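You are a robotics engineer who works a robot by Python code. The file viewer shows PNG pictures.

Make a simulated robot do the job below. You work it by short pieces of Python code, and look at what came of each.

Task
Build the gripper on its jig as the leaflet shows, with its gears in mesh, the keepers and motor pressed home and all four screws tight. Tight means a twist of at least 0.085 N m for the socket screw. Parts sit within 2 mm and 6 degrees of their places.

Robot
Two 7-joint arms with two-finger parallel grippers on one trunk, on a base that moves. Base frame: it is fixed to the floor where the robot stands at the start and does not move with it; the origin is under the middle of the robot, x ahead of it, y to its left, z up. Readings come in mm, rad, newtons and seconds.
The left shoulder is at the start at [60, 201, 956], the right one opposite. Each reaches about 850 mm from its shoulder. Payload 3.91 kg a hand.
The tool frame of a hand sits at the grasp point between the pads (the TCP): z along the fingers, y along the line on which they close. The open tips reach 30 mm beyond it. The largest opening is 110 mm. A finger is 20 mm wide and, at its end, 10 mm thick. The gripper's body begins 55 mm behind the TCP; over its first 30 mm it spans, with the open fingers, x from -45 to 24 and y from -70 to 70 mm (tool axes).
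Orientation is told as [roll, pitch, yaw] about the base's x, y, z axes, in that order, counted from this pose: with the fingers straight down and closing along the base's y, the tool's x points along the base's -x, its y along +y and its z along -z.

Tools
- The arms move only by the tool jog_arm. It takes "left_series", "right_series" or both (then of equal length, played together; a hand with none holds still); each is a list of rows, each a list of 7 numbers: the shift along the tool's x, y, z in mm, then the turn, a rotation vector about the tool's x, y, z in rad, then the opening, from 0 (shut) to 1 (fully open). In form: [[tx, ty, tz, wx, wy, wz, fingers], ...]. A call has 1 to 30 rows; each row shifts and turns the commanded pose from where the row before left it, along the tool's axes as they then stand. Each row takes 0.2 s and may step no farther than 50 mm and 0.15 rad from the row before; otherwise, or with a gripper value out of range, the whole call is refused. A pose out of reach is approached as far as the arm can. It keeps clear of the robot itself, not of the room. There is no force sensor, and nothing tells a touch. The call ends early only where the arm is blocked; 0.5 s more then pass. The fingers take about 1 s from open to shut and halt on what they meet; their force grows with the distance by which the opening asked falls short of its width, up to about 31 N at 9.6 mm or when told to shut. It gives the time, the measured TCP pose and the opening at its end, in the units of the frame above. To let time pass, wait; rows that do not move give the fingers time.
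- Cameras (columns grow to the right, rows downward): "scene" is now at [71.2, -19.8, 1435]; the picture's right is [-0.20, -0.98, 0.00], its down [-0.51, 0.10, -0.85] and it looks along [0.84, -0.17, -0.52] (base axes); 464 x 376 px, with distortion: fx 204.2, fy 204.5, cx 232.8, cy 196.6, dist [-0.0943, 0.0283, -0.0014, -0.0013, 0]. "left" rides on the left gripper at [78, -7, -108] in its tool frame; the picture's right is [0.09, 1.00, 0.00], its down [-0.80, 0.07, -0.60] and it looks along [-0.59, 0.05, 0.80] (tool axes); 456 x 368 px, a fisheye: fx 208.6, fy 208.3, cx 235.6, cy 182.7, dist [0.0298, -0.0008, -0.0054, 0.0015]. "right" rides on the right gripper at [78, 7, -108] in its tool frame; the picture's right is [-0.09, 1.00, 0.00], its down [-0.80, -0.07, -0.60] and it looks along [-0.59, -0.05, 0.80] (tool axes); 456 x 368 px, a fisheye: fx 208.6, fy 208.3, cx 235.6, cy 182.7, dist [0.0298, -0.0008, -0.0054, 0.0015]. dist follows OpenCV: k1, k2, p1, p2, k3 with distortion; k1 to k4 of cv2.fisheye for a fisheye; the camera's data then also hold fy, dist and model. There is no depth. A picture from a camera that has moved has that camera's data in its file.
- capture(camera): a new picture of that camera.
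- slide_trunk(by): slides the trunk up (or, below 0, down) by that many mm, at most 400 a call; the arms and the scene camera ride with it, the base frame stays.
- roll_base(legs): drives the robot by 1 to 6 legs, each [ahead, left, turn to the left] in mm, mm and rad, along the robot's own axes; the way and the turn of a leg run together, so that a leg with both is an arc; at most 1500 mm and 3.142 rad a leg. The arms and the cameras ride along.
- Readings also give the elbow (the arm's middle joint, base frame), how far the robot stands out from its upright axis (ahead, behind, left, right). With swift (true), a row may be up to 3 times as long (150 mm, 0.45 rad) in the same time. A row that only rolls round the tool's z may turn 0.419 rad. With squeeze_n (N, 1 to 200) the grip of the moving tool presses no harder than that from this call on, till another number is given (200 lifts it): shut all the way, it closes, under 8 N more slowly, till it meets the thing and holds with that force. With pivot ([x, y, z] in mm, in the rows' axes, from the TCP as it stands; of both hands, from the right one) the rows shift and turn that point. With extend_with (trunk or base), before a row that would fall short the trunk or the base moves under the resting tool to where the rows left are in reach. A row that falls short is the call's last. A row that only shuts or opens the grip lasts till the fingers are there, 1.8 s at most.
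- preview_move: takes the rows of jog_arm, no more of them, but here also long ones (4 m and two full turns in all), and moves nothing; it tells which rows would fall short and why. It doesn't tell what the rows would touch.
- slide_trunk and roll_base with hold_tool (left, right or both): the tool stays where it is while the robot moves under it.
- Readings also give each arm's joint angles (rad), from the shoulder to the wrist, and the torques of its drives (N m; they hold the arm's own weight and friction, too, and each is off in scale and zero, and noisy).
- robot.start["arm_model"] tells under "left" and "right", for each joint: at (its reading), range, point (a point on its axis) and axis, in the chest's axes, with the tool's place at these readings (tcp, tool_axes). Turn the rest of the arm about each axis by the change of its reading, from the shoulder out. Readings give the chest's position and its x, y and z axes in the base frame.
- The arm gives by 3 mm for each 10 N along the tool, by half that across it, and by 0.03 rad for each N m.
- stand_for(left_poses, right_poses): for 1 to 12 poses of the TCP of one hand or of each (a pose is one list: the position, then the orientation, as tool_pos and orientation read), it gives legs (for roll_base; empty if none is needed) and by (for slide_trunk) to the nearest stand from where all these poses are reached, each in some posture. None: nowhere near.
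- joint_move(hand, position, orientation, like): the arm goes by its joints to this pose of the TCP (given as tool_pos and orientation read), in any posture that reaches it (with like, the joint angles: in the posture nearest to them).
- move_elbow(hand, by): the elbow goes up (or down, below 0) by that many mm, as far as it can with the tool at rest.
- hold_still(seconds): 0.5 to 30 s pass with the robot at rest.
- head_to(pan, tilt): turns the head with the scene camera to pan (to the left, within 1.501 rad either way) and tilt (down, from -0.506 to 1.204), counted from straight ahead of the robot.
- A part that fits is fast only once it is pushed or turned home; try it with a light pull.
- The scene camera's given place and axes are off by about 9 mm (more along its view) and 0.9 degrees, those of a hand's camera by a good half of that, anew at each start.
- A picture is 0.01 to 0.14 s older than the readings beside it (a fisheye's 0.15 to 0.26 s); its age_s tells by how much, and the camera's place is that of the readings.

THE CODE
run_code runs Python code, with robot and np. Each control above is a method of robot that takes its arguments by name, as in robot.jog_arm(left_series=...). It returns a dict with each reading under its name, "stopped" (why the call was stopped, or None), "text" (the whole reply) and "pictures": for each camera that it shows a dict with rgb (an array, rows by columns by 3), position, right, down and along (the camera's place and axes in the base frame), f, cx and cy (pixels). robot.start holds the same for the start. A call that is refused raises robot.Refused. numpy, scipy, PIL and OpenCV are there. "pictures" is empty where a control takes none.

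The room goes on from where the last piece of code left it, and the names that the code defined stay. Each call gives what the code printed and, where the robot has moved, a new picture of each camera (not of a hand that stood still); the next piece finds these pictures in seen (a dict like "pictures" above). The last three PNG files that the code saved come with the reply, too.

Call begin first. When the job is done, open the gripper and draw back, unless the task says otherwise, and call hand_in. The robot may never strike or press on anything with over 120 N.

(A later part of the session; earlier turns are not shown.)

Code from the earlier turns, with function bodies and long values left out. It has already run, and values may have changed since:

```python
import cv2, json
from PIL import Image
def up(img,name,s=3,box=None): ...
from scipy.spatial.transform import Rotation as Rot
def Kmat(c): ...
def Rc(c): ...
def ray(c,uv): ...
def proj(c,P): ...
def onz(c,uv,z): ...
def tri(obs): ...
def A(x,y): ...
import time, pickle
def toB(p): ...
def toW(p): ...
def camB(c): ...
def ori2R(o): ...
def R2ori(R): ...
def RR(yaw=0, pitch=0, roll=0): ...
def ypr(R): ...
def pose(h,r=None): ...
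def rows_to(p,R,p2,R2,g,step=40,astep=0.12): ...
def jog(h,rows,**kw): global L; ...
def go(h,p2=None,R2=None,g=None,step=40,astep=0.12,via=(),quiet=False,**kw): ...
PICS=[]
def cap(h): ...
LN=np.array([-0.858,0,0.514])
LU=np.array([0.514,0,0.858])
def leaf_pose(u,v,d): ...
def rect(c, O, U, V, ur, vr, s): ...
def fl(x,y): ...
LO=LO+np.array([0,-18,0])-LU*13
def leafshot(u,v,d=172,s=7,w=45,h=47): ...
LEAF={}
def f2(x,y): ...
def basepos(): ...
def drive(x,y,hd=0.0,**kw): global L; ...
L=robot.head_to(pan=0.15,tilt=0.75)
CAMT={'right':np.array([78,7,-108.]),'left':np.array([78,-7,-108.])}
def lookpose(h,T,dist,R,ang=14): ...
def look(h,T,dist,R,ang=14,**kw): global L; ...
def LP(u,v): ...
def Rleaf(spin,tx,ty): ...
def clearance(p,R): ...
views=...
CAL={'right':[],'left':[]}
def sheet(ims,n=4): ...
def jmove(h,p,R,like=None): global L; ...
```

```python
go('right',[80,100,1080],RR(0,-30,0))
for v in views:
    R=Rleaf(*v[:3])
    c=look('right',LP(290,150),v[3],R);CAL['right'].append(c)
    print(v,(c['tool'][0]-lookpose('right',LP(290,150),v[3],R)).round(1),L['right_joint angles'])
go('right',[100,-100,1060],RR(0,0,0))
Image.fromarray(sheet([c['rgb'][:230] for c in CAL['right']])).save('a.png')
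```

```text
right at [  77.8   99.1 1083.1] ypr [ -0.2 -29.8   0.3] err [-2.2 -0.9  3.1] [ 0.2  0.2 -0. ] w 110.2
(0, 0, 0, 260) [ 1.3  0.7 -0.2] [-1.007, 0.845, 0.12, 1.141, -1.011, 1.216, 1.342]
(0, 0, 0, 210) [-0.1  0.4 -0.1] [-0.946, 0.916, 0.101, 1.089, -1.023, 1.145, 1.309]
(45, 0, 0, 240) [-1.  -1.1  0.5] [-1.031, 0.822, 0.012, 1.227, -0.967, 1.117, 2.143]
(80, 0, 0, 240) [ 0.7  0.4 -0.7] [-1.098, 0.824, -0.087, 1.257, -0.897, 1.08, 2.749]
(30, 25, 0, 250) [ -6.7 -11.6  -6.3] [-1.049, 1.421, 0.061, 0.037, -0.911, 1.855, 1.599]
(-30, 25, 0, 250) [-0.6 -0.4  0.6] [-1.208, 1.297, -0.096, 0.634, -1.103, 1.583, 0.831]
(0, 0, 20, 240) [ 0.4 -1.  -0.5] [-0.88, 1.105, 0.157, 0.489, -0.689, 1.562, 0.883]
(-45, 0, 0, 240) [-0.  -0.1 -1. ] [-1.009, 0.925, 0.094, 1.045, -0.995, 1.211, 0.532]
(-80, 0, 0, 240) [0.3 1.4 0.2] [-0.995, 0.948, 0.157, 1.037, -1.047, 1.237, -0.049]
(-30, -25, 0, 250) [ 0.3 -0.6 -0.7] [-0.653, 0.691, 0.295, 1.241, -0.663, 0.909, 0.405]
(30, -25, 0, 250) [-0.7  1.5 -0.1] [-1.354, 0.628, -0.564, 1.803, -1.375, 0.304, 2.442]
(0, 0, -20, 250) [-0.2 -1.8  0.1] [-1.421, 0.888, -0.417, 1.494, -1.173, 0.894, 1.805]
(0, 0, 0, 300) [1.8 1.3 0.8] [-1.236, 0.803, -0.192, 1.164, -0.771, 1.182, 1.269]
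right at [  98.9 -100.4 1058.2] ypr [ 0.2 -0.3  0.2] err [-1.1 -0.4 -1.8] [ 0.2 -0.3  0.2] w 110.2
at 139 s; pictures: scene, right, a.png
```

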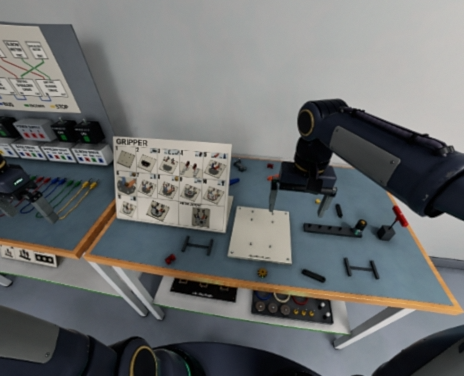

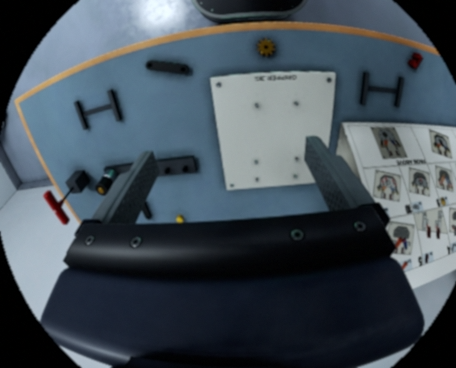

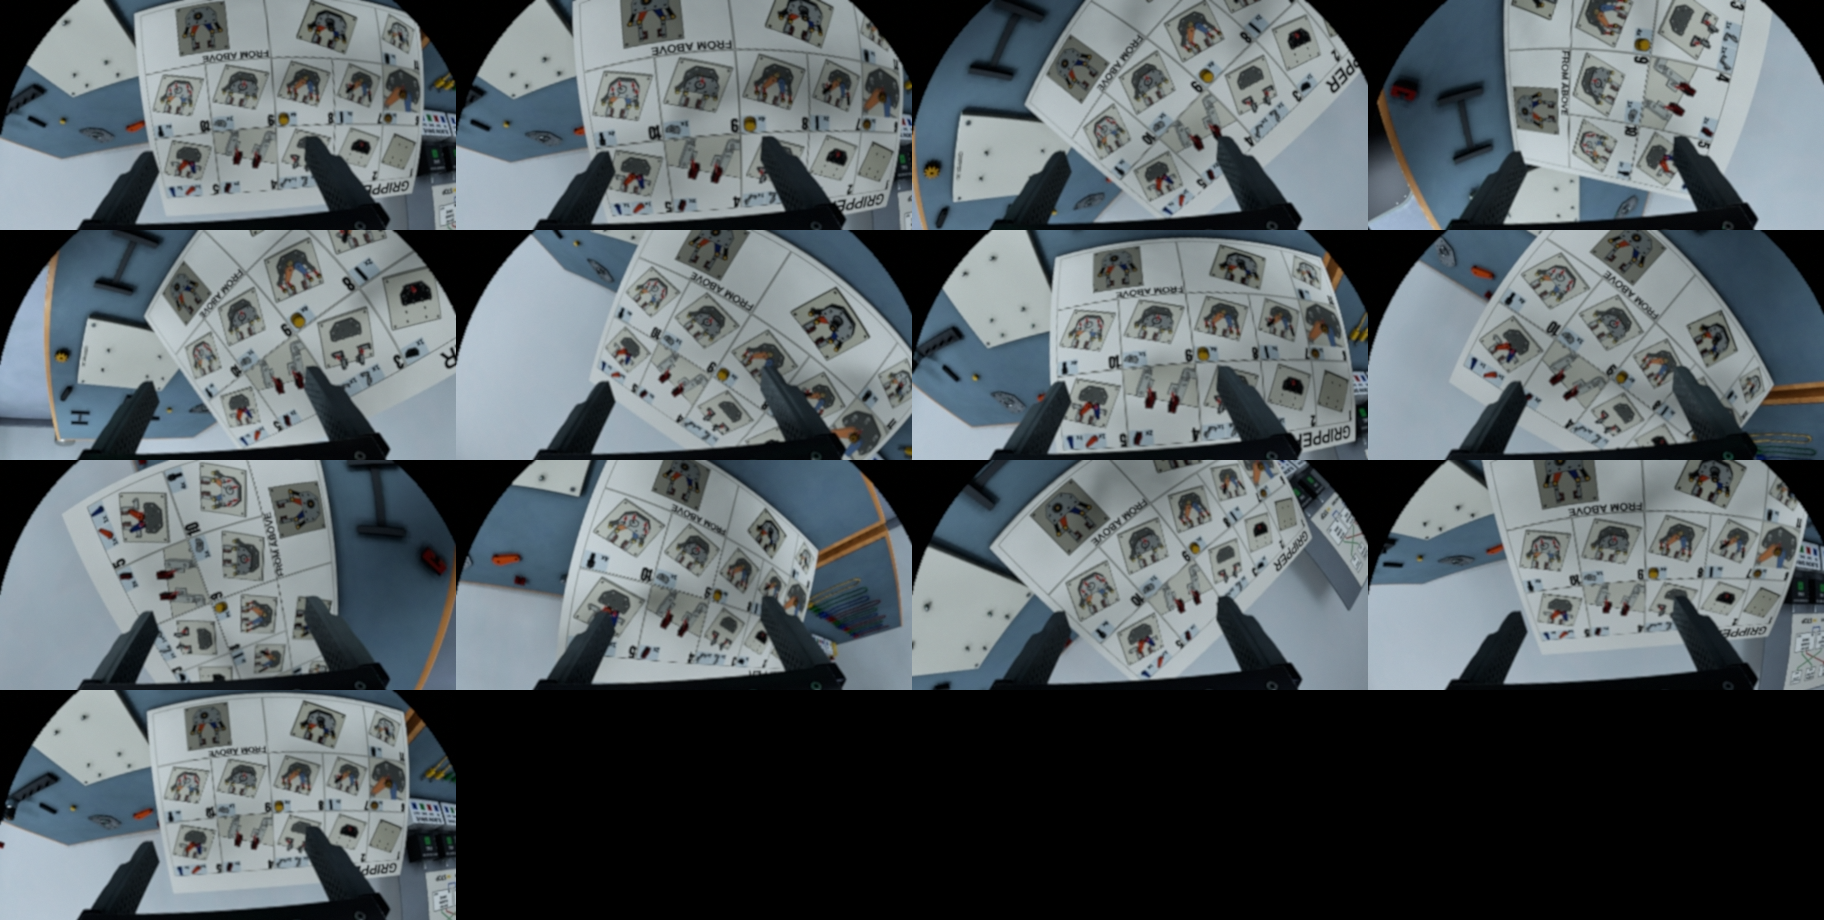

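```python
from scipy.optimize import least_squares
def orth(M):
    u,s,vt=np.linalg.svd(M);return u@vt
NOM={}
for h in CAL:
    Rs=[c['tool'][1].T@Rc(c) for c in CAL[h]];ts=[c['tool'][1].T@(c['position']-c['tool'][0]) for c in CAL[h]]
    NOM[h]=(np.mean(ts,0),orth(np.mean(Rs,0)));print(h,NOM[h],np.std(ts,0))
MASK={}
yy,xx=np.mgrid[:368,:456]
for h in CAL:
    m=(np.hypot(xx-235.6,yy-182.7)<232).astype(np.uint8)
    if h=='right': poly=[(0,225),(85,218),(110,175),(145,146),(162,150),(163,175),(140,218),(320,208),(300,160),(301,132),(322,132),(360,175),(372,198),(456,205),(456,368),(0,368)]
    else: poly=[(0,200),(98,190),(130,152),(150,136),(168,138),(167,165),(153,198),(305,205),(291,170),(296,147),(315,148),(345,195),(362,208),(456,215),(456,368),(0,368)]
    cv2.fillPoly(m,[np.array(poly)],0);MASK[h]=m
def grect(c,s=2):
    d=dict(c);g=cv2.cvtColor(c['rgb'],cv2.COLOR_RGB2GRAY).astype(np.float32)
    d['rgb']=g;a=rect(d,LO,[0,-1,0],LU,(-30,450),(-30,330),s)
    d['rgb']=MASK[c['name']].astype(np.float32);m=rect(d,LO,[0,-1,0],LU,(-30,450),(-30,330),s)>0.9
    return a,m
ALL=CAL['right']+CAL['left']+[v[0] for v in LEAF.values()]
def subpix(res):
    _,mx,_,(x,y)=cv2.minMaxLoc(res)
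    if x<1 or y<1 or x>=res.shape[1]-1 or y>=res.shape[0]-1: return None
    n=res[y-1:y+2,x-1:x+2]
    g=np.array([n[1,2]-n[1,0],n[2,1]-n[0,1]])/2
    H=np.array([[n[1,2]+n[1,0]-2*n[1,1],(n[2,2]+n[0,0]-n[0,2]-n[2,0])/4],[0,n[2,1]+n[0,1]-2*n[1,1]]]);H[1,0]=H[0,1]
    try: d=-np.linalg.solve(H,g)
    except: return None
    if abs(d).max()>1.5: return None
    return x+d[0],y+d[1],mx
def match(cams,refi,sr):
    GR=[grect(c) for c in cams];ref,rm=GR[refi]
    hw=26
    mm=cv2.erode(rm.astype(np.uint8),np.ones((2*hw+1,2*hw+1),np.uint8));mm[:100]=0;mm[-90:]=0;mm[:,:100]=0;mm[:,-100:]=0
    pts=cv2.goodFeaturesToTrack(ref,90,0.02,35,mask=mm,blockSize=21)[:,0].astype(int)
    obs=[]
    for i,(a,m) in enumerate(GR):
        for j,(x,y) in enumerate(pts):
            T=ref[y-hw:y+hw+1,x-hw:x+hw+1];r=hw+sr
            res=subpix(cv2.matchTemplate(a[y-r:y+r+1,x-r:x+r+1],T,cv2.TM_CCOEFF_NORMED))
            if res is None or res[2]<0.88: continue
            X,Y=x+res[0]-sr,y+res[1]-sr
            if not m[int(Y)-hw:int(Y)+hw,int(X)-hw:int(X)+hw].all(): continue
            P=LO+np.array([0,-1,0])*(X/2-30)+LU*(330-Y/2)
            obs.append((i,j,*proj(cams[i],P)[0]))
    return np.array([[x/2-30,330-y/2] for x,y in pts]),np.array(obs)
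pts,obs=match(ALL,12,36)
print(len(pts),len(obs),np.bincount(obs[:,0].astype(int)))
```

```text
right (array([  77.532,    7.085, -108.177]), array([[-0.088, -0.801, -0.592],
       [ 0.996, -0.071, -0.052],
       [-0.   , -0.595,  0.804]])) [1.131 0.429 0.745]
left (array([  77.598,   -6.209, -107.334]), array([[ 0.089, -0.8  , -0.593],
       [ 0.996,  0.071,  0.053],
       [-0.   , -0.595,  0.804]])) [1.295 0.833 0.964]
90 2034 [85 63 52 44 52 62 73 61 56 58 65 77 89 62 50 59 46 59 60 35 44 33 44 55 62 69 25 35 40 34 32 54 48 47 47 38 39 37 43]
at 139 s; pictures: none, as the robot has not moved
```

```python
from scipy.sparse import lil_matrix
def withpose(c,p,R):
    d=dict(c);d['position']=p;d['right'],d['down'],d['along']=R.T;return d
def rv(v): return Rot.from_rotvec(v).as_matrix()
def BA(cams,pts,obs):
    n=len(cams);m=len(pts);ii=obs[:,0].astype(int);jj=obs[:,1].astype(int)
    def unpack(x):
        return [withpose(c,c['position']+x[6*i:6*i+3],rv(x[6*i+3:6*i+6]/200)@orth(Rc(c))) for i,c in enumerate(cams)],pts+x[6*n:].reshape(-1,2)
    def f(x):
        cs,q=unpack(x);P=LO+np.outer(q[:,0],[0,-1,0])+np.outer(q[:,1],LU)
        r=np.zeros((len(obs),2))
        for i in range(n):
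            k=ii==i;r[k]=proj(cs[i],P[jj[k]])-obs[k,2:]
        return np.r_[r.ravel(),x[:6*n]*0.002]
    J=lil_matrix((2*len(obs)+6*n,6*n+2*m),dtype=int)
    for k in range(len(obs)):
        J[2*k:2*k+2,6*ii[k]:6*ii[k]+6]=1;J[2*k:2*k+2,6*n+2*jj[k]:6*n+2*jj[k]+2]=1
    for k in range(6*n): J[2*len(obs)+k,k]=1
    s=least_squares(f,np.zeros(6*n+2*m),jac_sparsity=J,loss='soft_l1',f_scale=0.2,max_nfev=40,x_scale=1.0,tr_options=dict(atol=1e-10,btol=1e-10))
    r=s.fun[:2*len(obs)];print('rms px',r.std(),np.median(abs(r)))
    return unpack(s.x)
t=time.time()
cs,q=BA(ALL,pts,obs)
pts,obs=match(cs,12,8);cs,q=BA(cs,pts,obs);print(time.time()-t,len(obs))
def handeye(kind,idx):
    def base(c):
        if kind=='cam':
            t,R=NOM[c['name']];Rt=orth(Rc(c))@R.T;return c['position']-Rt@CAMT[c['name']],Rt
        return c['tool']
    def f(x):
        out=[]
        for i in idx:
            c=ALL[i];k=0 if c['name']=='right' else 6
            pt,Rt=base(c)
            Rv=rv(x[15:18])@Rc(cs[i]);pv=rv(x[15:18])@(cs[i]['position']-LO)*(1+x[18])+LO+x[12:15]
            Rtv=Rv@(rv(x[k+3:k+6])@NOM[c['name']][1]).T;ptv=pv-Rtv@(CAMT[c['name']]+x[k:k+3])
            out.append(np.r_[ptv-pt,Rot.from_matrix(Rtv@Rt.T).as_rotvec()*300])
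        return np.ravel(out)
    s=least_squares(f,np.zeros(19));r=s.fun.reshape(-1,6)
    print(kind,s.x,'\n std',r.std(0));return s.x,r
xc,rc=handeye('cam',range(len(ALL)));xt,rt=handeye('tool',range(len(ALL)))
print(np.c_[rc,rt].round(1))
```

```text
rms px 0.4630622569854344 0.057039203146082684
rms px 0.07971791226588806 0.04077475441376066
34.297372817993164 2139
cam [ -6.217   5.779   6.15   -0.001  -0.006   0.009   3.197   2.988 -11.03   -0.006   0.005   0.002  13.33   16.155  -5.471   0.007  -0.016  -0.004   0.045] 
 std [0.7   0.714 0.892 0.363 0.605 0.41 ]
tool [ -6.339   5.471   5.761  -0.     -0.006   0.01    3.024   3.661 -10.513  -0.006   0.006   0.003  13.465  16.719  -6.191   0.007  -0.015  -0.004   0.047] 
 std [0.601 0.614 0.625 0.316 0.63  0.507]
[[ 0.6  0.3  1.5  0.6 -0.2 -0.  -0.9  0.3  0.5  0.3 -0.1  0.6]
 [-0.5 -0.7  0.5 -0.1 -0.2 -0.2 -0.6 -0.3 -0.   0.2 -0.1 -0. ]
 [ 0.7  0.9 -1.   0.2 -0.6  0.2  0.1  0.3 -0.2  0.3 -0.5 -0.3]
 [-0.4  1.6 -1.  -0.2 -0.6 -0.5 -0.1  0.1  0.3  0.1 -0.5 -0.1]
 [ 0.5 -0.8  0.6  0.6 -0.6 -0.8 -0.1 -0.5  0.2  0.1 -0.7 -0.6]
 [-0.2  0.4  0.1  0.4  1.2 -0.5  0.6 -0.1 -0.5 -0.1  0.8  0.1]
 [ 0.8  0.2  0.9  0.2  0.6 -0.   0.8  0.3 -0.5  0.1  0.5 -0.1]
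 [-0.1 -0.2 -0.3  0.1 -0.1  0.1  0.4  1.2 -0.3  0.5 -0.5 -0.3]
 [ 0.5  0.3  1.   0.4 -0.5  0.4 -0.  -0.4 -0.2  0.5  0.1  0.7]
 [ 0.  -0.4 -0.5  0.6 -0.   0.4  0.2  0.1  0.2  0.2  0.4 -0. ]
 [-1.6 -0.1 -0.8  0.1  0.5 -0.1  0.4 -0.5  0.1  0.4 -0.6  0.7]
 [-0.1  0.6 -0.8 -0.2 -0.5  0.2 -0.5  0.4  0.6 -0.4 -0.9  0. ]
 [ 0.  -0.1  0.6 -0.   0.1  0.3 -0.6 -0.3 -0.3  0.2  0.2  0.5]
 [ 0.7 -0.4  0.3  0.2 -0.2  0.1  0.3 -0.5  0.7 -0.1  0.3 -0.2]
 [ 0.1  0.2  0.2 -0.1  0.3 -0.3  0.5 -1.1 -0.4 -0.3  0.2 -0.8]
 [ 0.  -0.6 -0.1  0.2  0.4  0.6  0.2  0.7 -0.4 -0.1  0.4  0.4]
 [-0.3 -0.9 -1.  -0.1 -0.8  0.2  0.6  0.1 -0.3  0.1 -0.8  0.6]
 [ 0.2 -0.5 -0.3 -0.1 -0.4 -0.   0.1 -0.3  1.4  0.2  0.7  0.5]
 [-0.4 -0.7 -1.2 -0.4  0.7 -0.9  0.1  0.3 -0.1  0.   0.6 -0.9]
 [-0.9  1.1 -0.1  0.2  0.1 -0.3 -0.2 -0.2 -0.3  0.6  0.1  0.5]
 [-1.4 -1.2 -1.7 -0.  -1.  -0.  -0.4  1.1  1.1  0.5 -1.3  0.9]
 [-0.   0.1  0.4  0.8 -0.6  0.3  0.5 -0.9 -0.3  0.6 -0.4  0.9]
 [-0.3 -0.2 -0.7  0.3 -0.3  0.3  0.1 -0.2 -1.3  0.7  0.  -0.5]
 [-1.  -0.3  1.3 -0.   0.2  0.  -0.3  1.  -0.3  0.1  0.4 -0.1]
 [ 0.7  0.8  1.1 -0.3 -0.3  0.4 -0.8  0.3  0.6 -0.1 -0.4  0.4]
 [ 0.6 -1.1  1.2  0.2  0.5 -0.1 -0.2 -0.1  0.4  0.1  0.2 -0.4]
 [-0.8 -0.3 -0.8 -0.2 -0.8  0.  -1.7 -0.5 -0.6 -0.2 -1.1 -0.7]
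 [ 1.5 -0.7  0.2 -0.1 -0.4 -0.5 -0.3 -0.1  0.7 -0.2 -0.5 -0.4]
 [ 0.5  0.3 -0.1  0.5  0.2 -0.2  0.3  1.2  0.3  0.3  0.5  0.7]
 [-0.4  1.2 -2.2 -0.8  1.5  0.1  0.3 -0.5 -1.  -0.4  1.6 -0.1]
 [ 0.7  1.  -0.3  0.3  0.9  0.8  0.   1.3 -1.6 -0.   1.   0.2]
 [-0.3 -0.5  1.   0.1  0.2  0.3 -0.6 -0.4  1.  -0.1  0.5 -0.3]
 [ 0.1 -0.8  0.5  0.1 -0.1  0.2  0.3 -0.2 -0.2 -0.1  0.1  0.1]
 [ 0.5  0.2  0.1 -0.4  0.4  0.  -0.4 -0.1  0.1 -0.2  0.5 -0.6]
 [ 0.7  1.5  0.6 -0.4 -1.  -0.2 -0.3  0.2 -0.1 -0.5 -0.3 -0.8]
 [ 0.   0.1 -0.5 -0.1 -0.6 -1.4  0.8  0.2  0.5  0.1 -0.5 -0.4]
 [ 1.3 -0.9  2.  -0.8 -0.7 -0.3  1.4 -1.6  0.9 -0.6 -0.8 -0.5]
 [-0.7 -0.  -0.2 -0.7  0.2 -0.1  1.2 -0.1 -0.1 -0.4 -0.2 -0.4]
 [-1.3  0.5 -0.4 -0.3  1.   0.1 -1.2 -0.5 -0.9 -0.4  1.2  0.4]]
at 139 s; pictures: none, as the robot has not moved
```

```python
xm=(xc+xt)/2
HE={'right':(CAMT['right']+xm[0:3],rv(xm[3:6])@NOM['right'][1]),'left':(CAMT['left']+xm[6:9],rv(xm[9:12])@NOM['left'][1])}
CAMN={k:v.copy() for k,v in CAMT.items()}
def rmean(a,b): return a@rv(Rot.from_matrix(a.T@b).as_rotvec()/2)
def fix(c):
    h=c['name'];c.setdefault('raw',(c['position'].copy(),orth(Rc(c))))
    Rt=c['raw'][1]@NOM[h][1].T;pt=c['raw'][0]-Rt@CAMN[h]
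    p=(pt+c['tool'][0])/2;R=rmean(Rt,c['tool'][1])
    c['tp']=p;c['tR']=R
    c['position']=p+R@HE[h][0];c['right'],c['down'],c['along']=(R@HE[h][1]).T
    return c
CAMT={h:HE[h][0] for h in HE}
def cap(h):
    c=camB(robot.capture(camera=h)['pictures'][h]);c['name']=h;c['id']=len(PICS)
    if h!='scene': c['tool']=pose(h);c['w']=L[h+'_width'];fix(c)
    PICS.append(c);return c
def toolcam(c):
    h=c['name'];return withpose(c,HE[h][0],HE[h][1])
# true leaflet corners
def Ltrue(u,v): return rv(xm[15:18])@(LP(u,v)-LO)*(1+xm[18])+LO+xm[12:15]
Image.fromarray(rect(cs[12],LO,[0,-1,0],LU,(-30,450),(-30,330),2)).save('b.png')
print(Ltrue(0,0),Ltrue(420,0),Ltrue(420,297))
def top(c,xr,yr,z,s=4,gain=1.0,gamma=1.0):
    im=rect(c,[0,0,z],[0,-1,0],[1,0,0],(-yr[1],-yr[0]),xr,s)
    if gain!=1 or gamma!=1: im=(np.clip((im/255.*gain),0,1)**gamma*255).astype(np.uint8)
    return np.ascontiguousarray(im)
r=robot.preview_move(right_series=rows_to(*pose('right'),np.array([400,-100,1000.]),RR(30,-25,0),1,step=1000,astep=3));print(r['text'])
```

```text
[155.715 522.437 818.015] [153.947  83.138 814.922] [ 309.508   80.618 1083.877]
every row is in reach
at 139 s; pictures: scene, b.png
```

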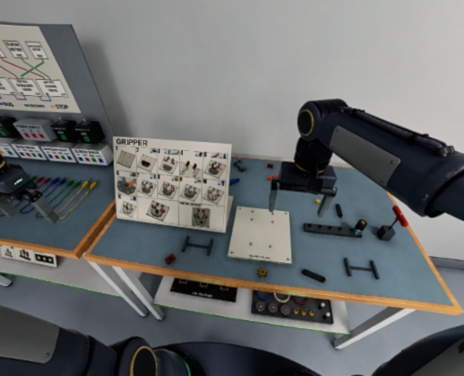

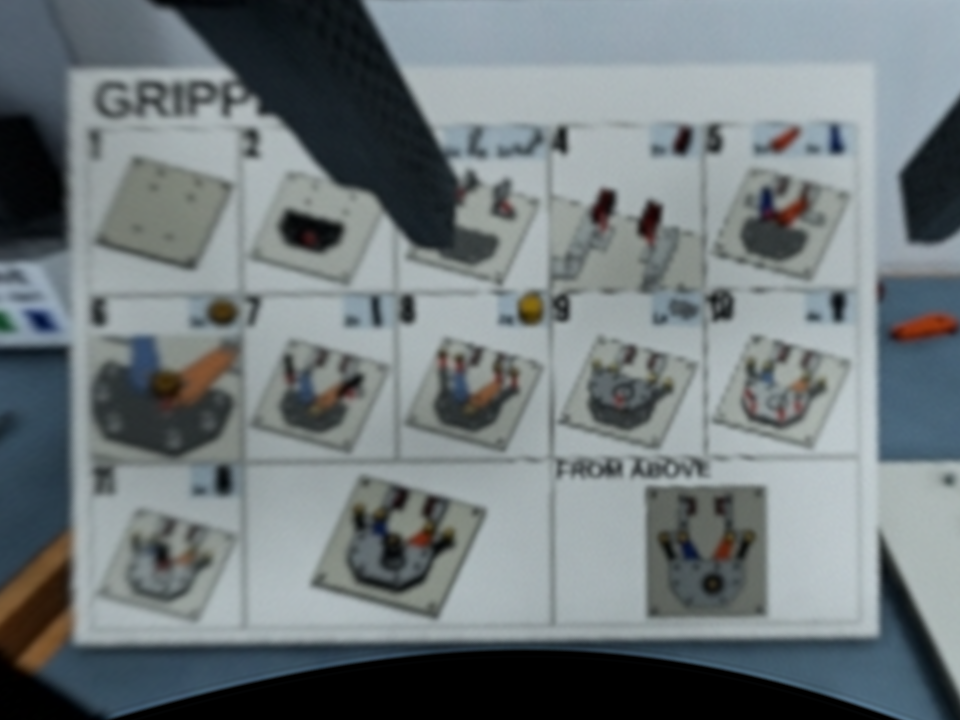

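```python
def shot(h,p,R,**kw):
    global L
    go(h,p,R,quiet=True,**kw);L=robot.hold_still(seconds=0.5);return cap(h)
c1=shot('right',[420,-90,960],RR(20,-20,0))
c2=shot('right',[450,-20,980],RR(50,-25,0))
print(L['right_joint angles'],toB(L['right_elbow']),pose('right')[0])
up(c1['rgb'][::-1,::-1][140:],'a.png',4);up(c2['rgb'][::-1,::-1][140:],'b.png',4)
```

```text
[-0.246, 1.286, -0.07, 0.07, -0.22, 1.525, -0.182] [  39.672 -162.404 1074.   ] [399.704 -89.367 964.2  ]
at 143 s; pictures: scene, right, a.png, b.png
```

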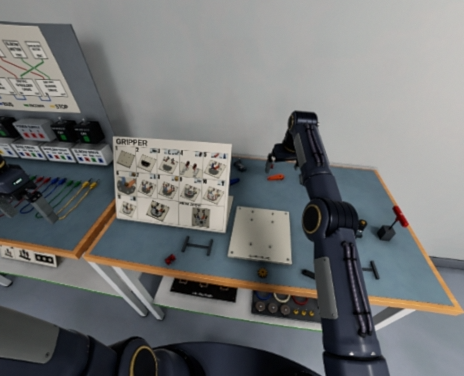

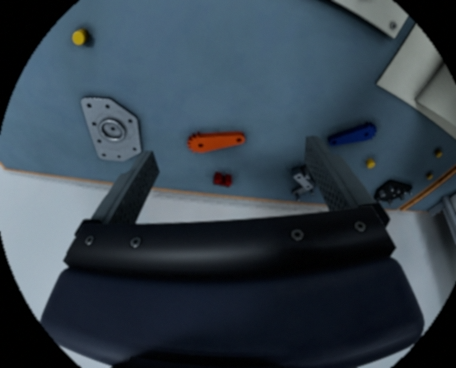

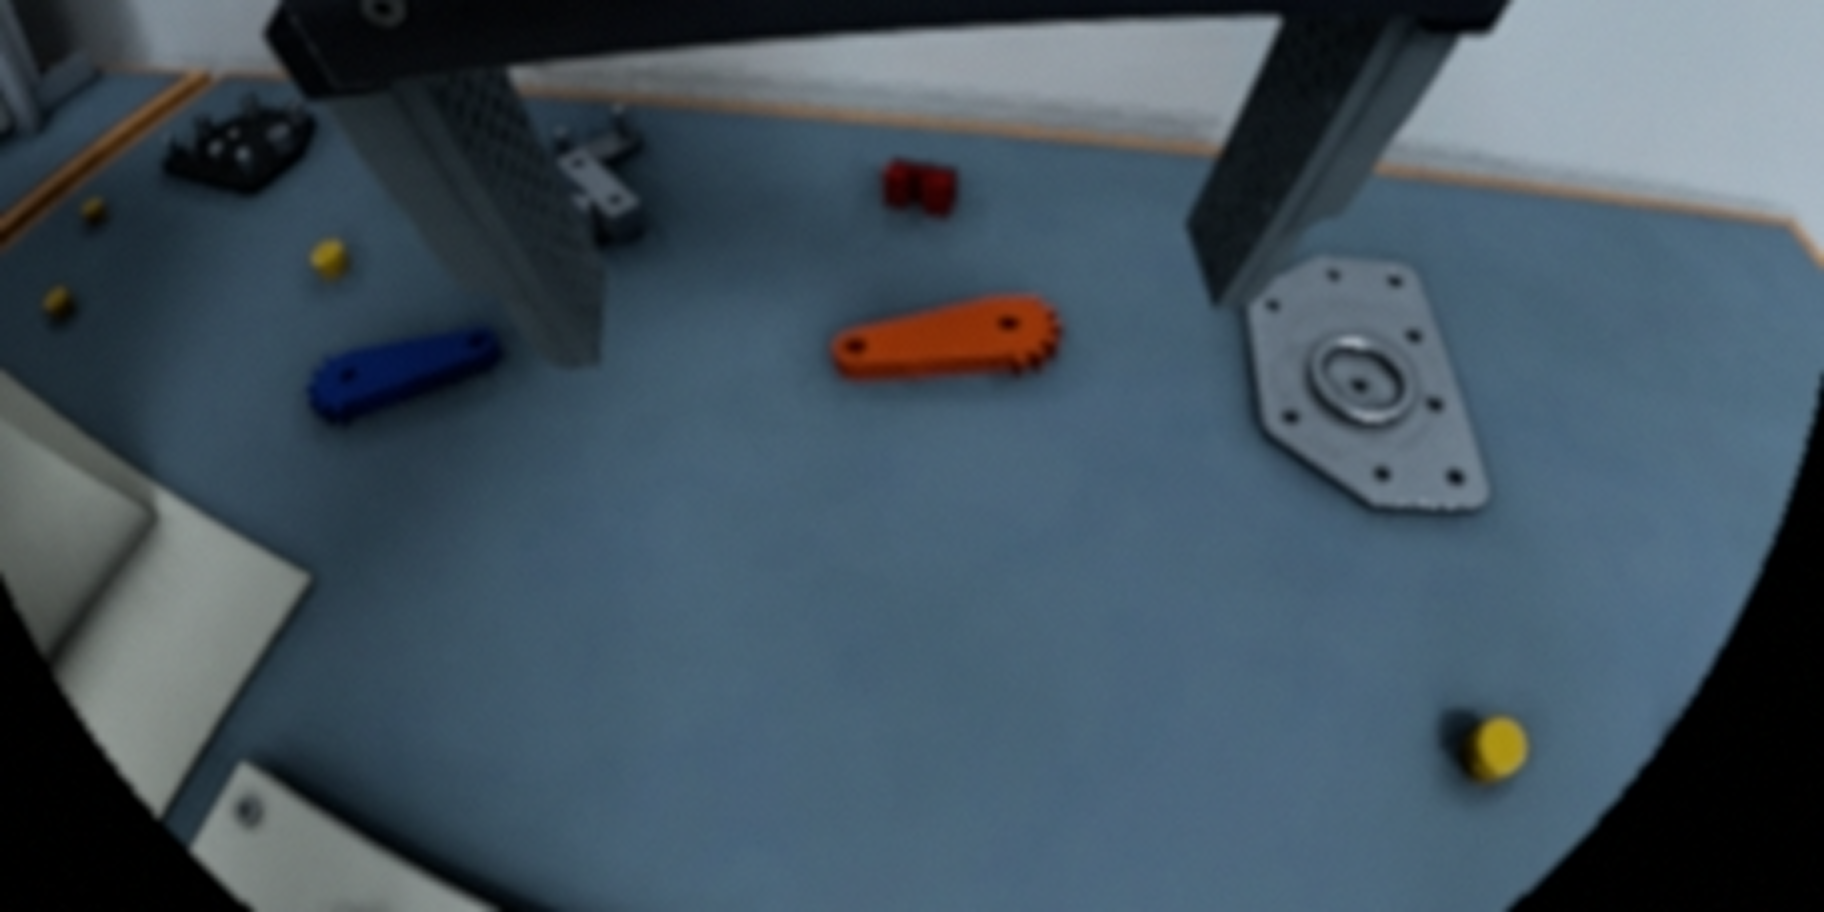

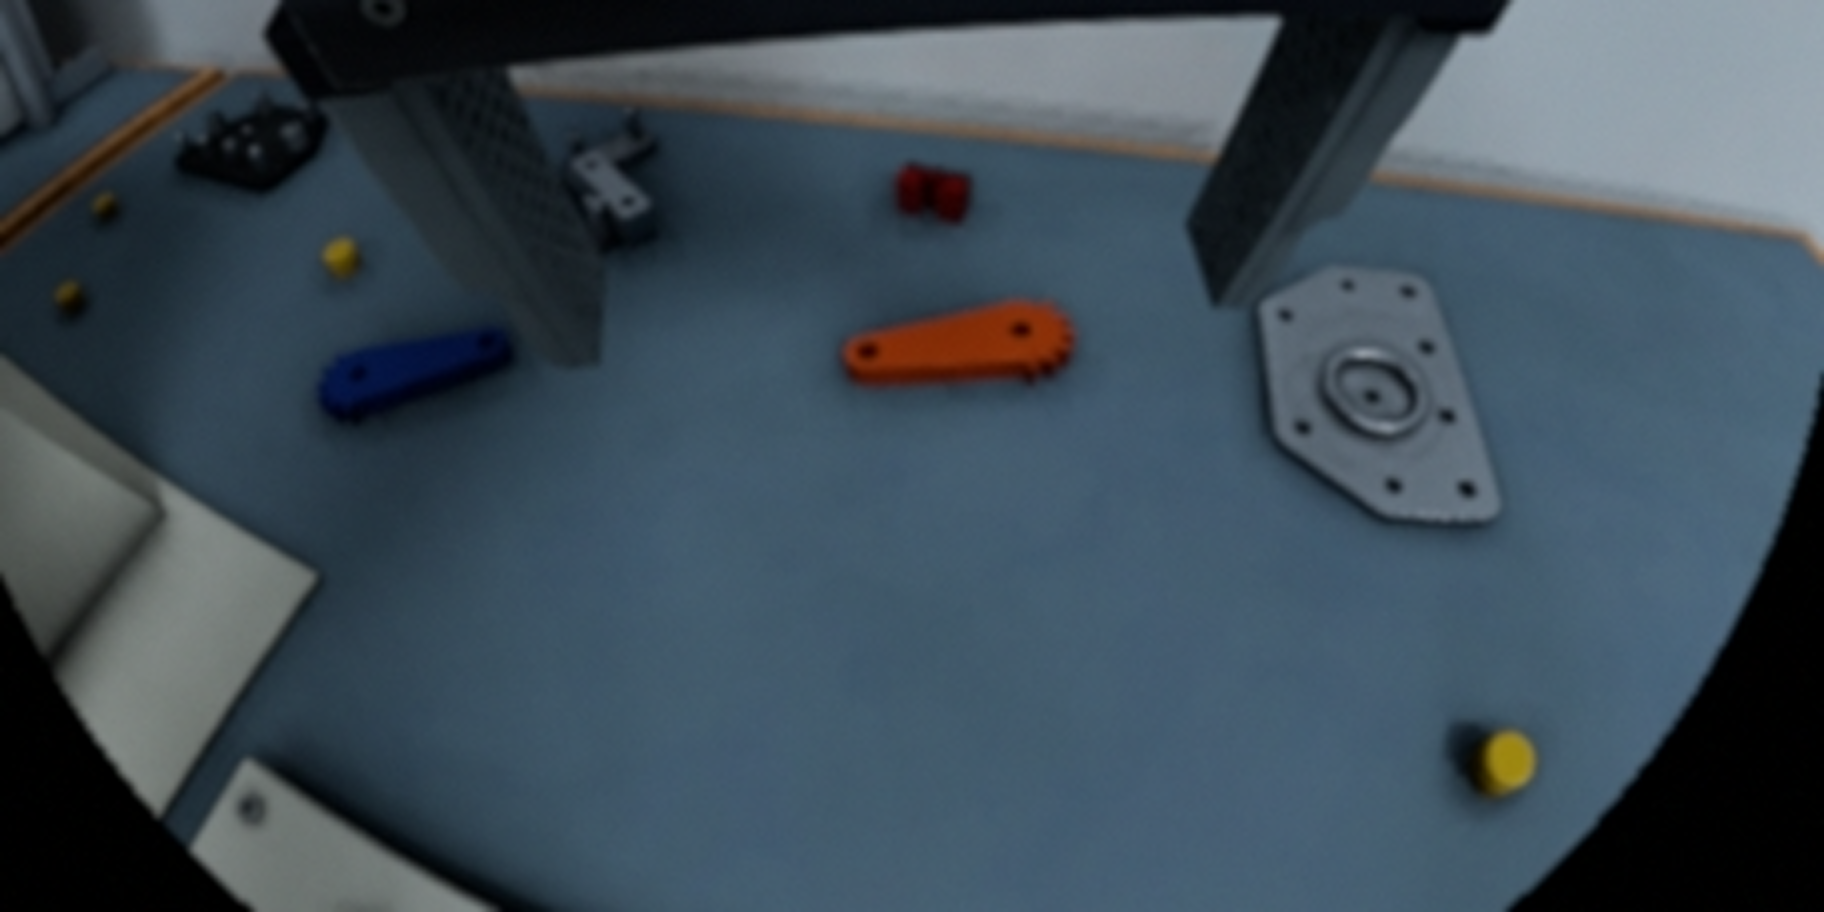

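```python
c3=shot('right',[330,-200,960],RR(-10,-20,0))
for c in CAL['right']+CAL['left']: fix(c)
def grid(im,xr,yr,s,step=50,col=(255,255,0)):
    im=im.copy()
    for x in np.arange(np.ceil(xr[0]/step)*step,xr[1],step):
        r=int(round((xr[1]-x)*s));cv2.line(im,(0,r),(12,r),col,1);cv2.putText(im,'%g'%x,(14,r+4),0,0.4,col,1)
        for y in np.arange(np.ceil(yr[0]/step)*step,yr[1],step):
            q=int(round((yr[1]-y)*s));cv2.circle(im,(q,r),1,col,-1)
    for y in np.arange(np.ceil(yr[0]/step)*step,yr[1],step):
        q=int(round((yr[1]-y)*s));cv2.line(im,(q,0),(q,12),col,1);cv2.putText(im,'%g'%y,(q-12,24),0,0.4,col,1)
    return im
def sweep(ca,cb,xr,yr,zs):
    out=[]
    for z in zs:
        a=top(ca,xr,yr,z,2).astype(float).sum(2);b=top(cb,xr,yr,z,2).astype(float).sum(2)
        out.append(np.corrcoef(a.ravel(),b.ravel())[0,1])
    return zs[int(np.argmax(out))],max(out)
print('cover',sweep(c1,c3,(440,560),(-220,-130),np.arange(790,830,.5)))
xr,yr=(250,700),(-330,560)
Image.fromarray(grid(top(c1,xr,yr,812,2,1.5),xr,yr,2)).save('a.png')
Image.fromarray(grid(top(c3,xr,yr,812,2,1.5),xr,yr,2)).save('b.png')
```

```text
cover (np.float64(822.5), np.float64(0.6919532850361764))
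at 145 s; pictures: scene, right, a.png, b.png
```

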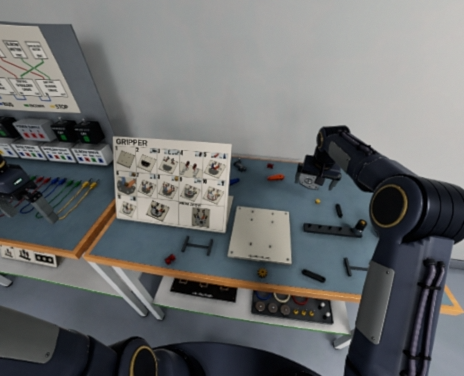

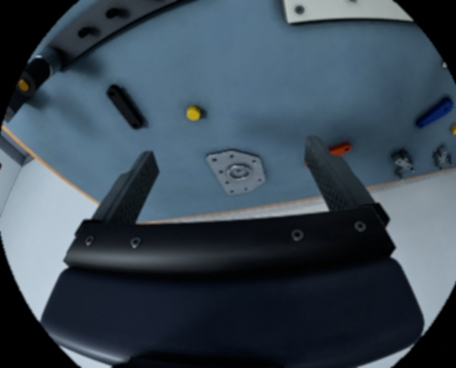

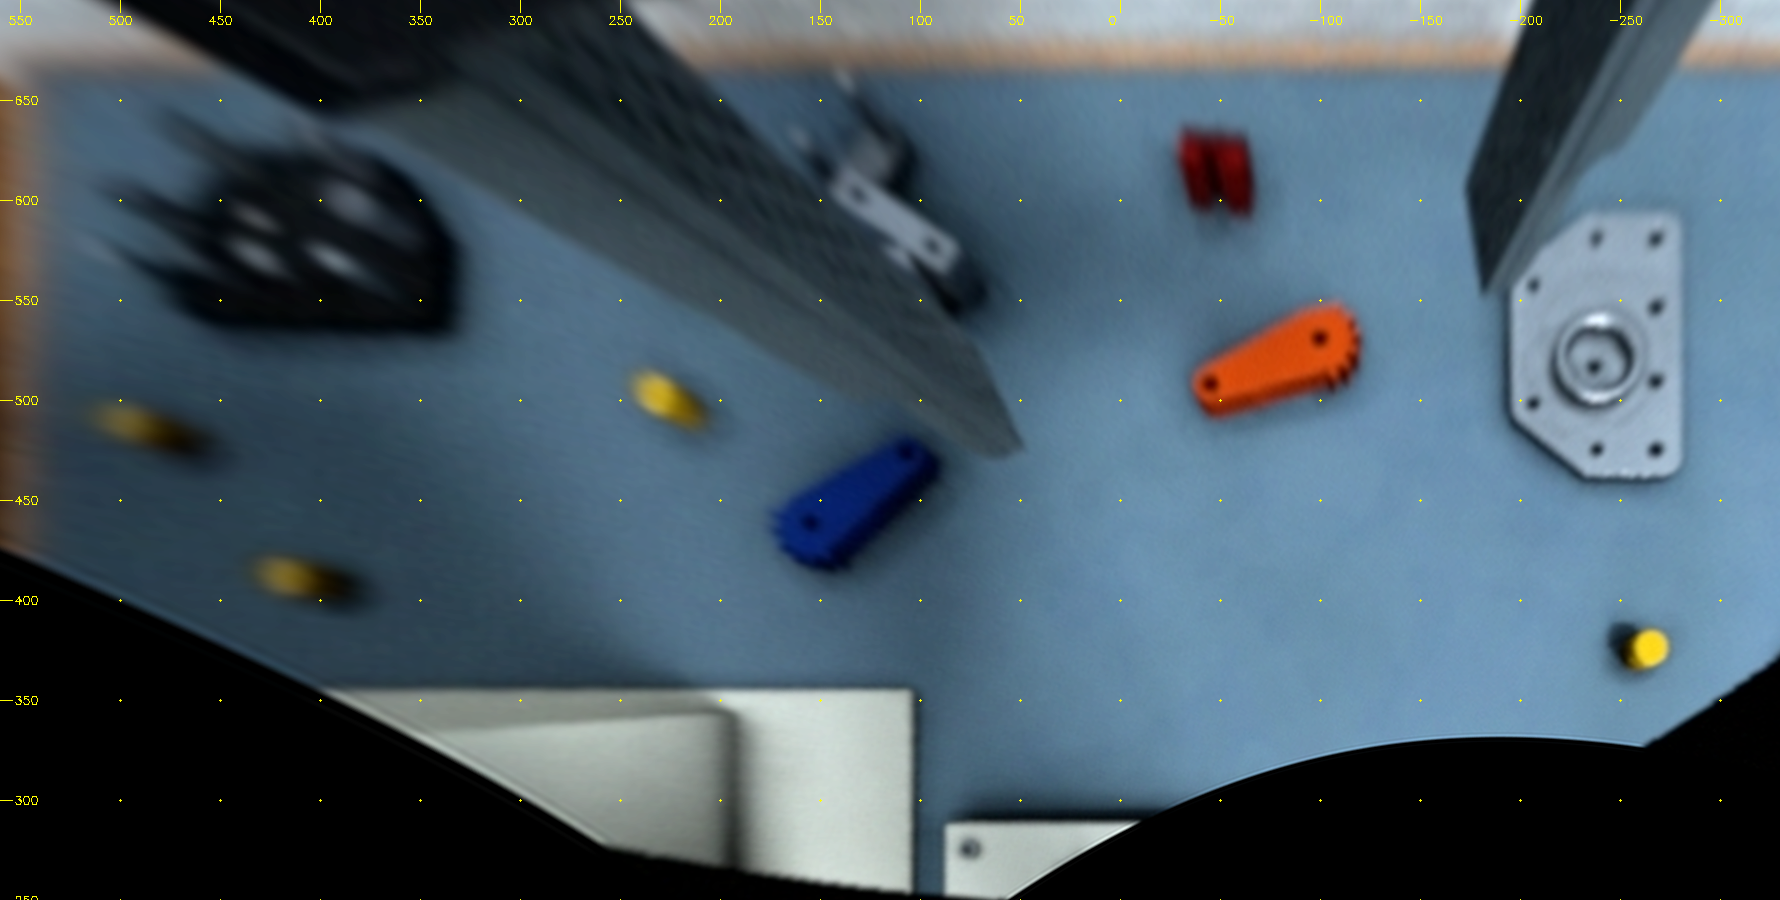

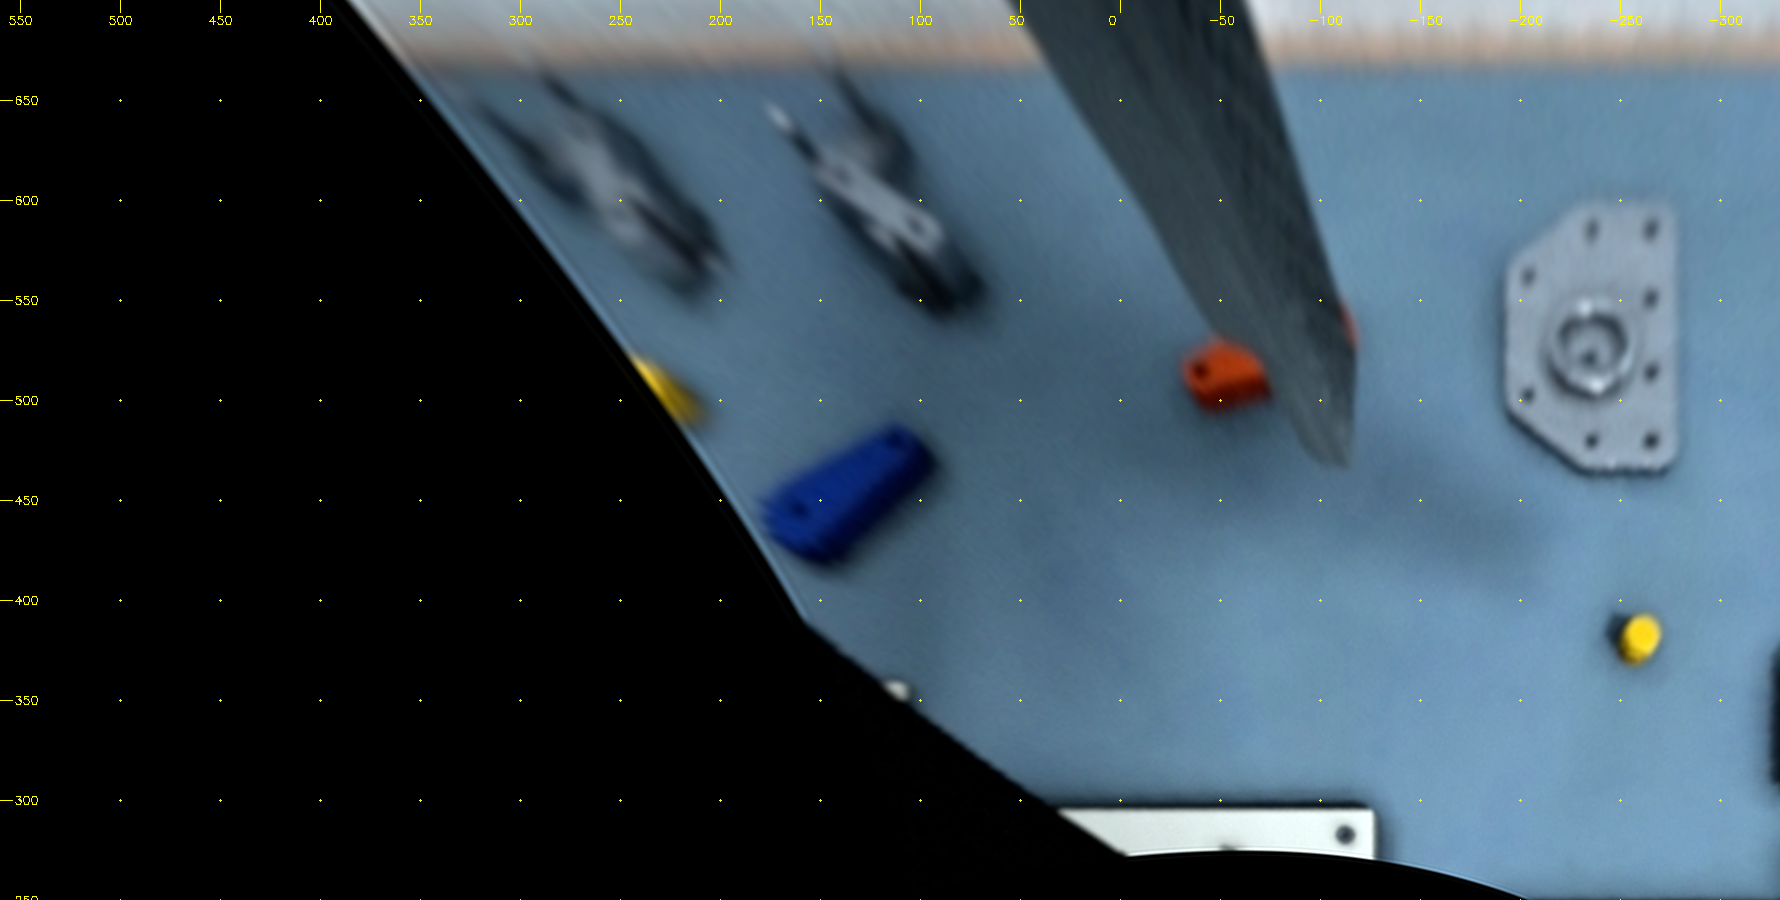

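```python
JV=[]
for T,d,R in [((185,-22,828),270,RR(0,0,0)),((140,-22,828),185,RR(0,0,0)),((240,-22,828),185,RR(0,0,0)),((240,-30,828),185,RR(70,0,0)),((150,-30,828),185,RR(70,0,0)),((150,-22,828),200,RR(70,-25,0)),((240,-22,828),200,RR(70,-25,0)),((240,-22,828),200,RR(0,-35,0)),((140,-22,828),200,RR(0,-35,0)),((140,-40,828),190,RR(-50,0,0)),((185,-40,828),280,RR(-40,0,0))]:
    JV.append(look('right',T,d,R));print(JV[-1]['tp'].round(1),L['right_joint angles'])
xr,yr=(60,310),(-145,105)
Image.fromarray(sheet([grid(top(c,xr,yr,828,1.8),xr,yr,1.8) for c in JV])).save('a.png')
```

```text
[191.4 -33.3 988.1] [-0.56, 0.721, -0.157, 1.145, -0.22, 1.428, 0.483]
[165.9 -35.7 903.7] [-0.539, 0.723, -0.162, 1.414, -0.225, 1.164, 0.518]
[266.6 -35.7 906.5] [-0.433, 0.995, -0.152, 0.89, -0.209, 1.384, 0.389]
[262.4  -7.6 905.3] [-0.38, 1.028, 0.073, 0.855, -0.38, 1.422, -0.702]
[169.8  -9.3 905.8] [-0.433, 0.771, 0.079, 1.344, -0.382, 1.227, -0.56]
[157.  -43.6 921.9] [-0.126, 0.517, 0.237, 1.677, -0.152, 0.803, -0.829]
[246.5 -43.  919.9] [-0.103, 0.742, 0.237, 1.293, -0.154, 0.967, -0.904]
[205.6 -34.8 917.9] [-0.991, 0.695, -0.679, 1.745, -0.375, 0.422, 0.73]
[106.6 -34.2 916.6] [-1.349, 0.586, -0.883, 2.053, -0.452, 0.377, 0.922]
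[146.  -68.3 910.8] [-0.859, 0.723, -0.702, 1.531, 0.117, 1.119, 1.087]
[180.8 -51.4 998.9] [-0.81, 0.74, -0.649, 1.183, 0.082, 1.431, 0.965]
at 167 s; pictures: scene, right, a.png
```

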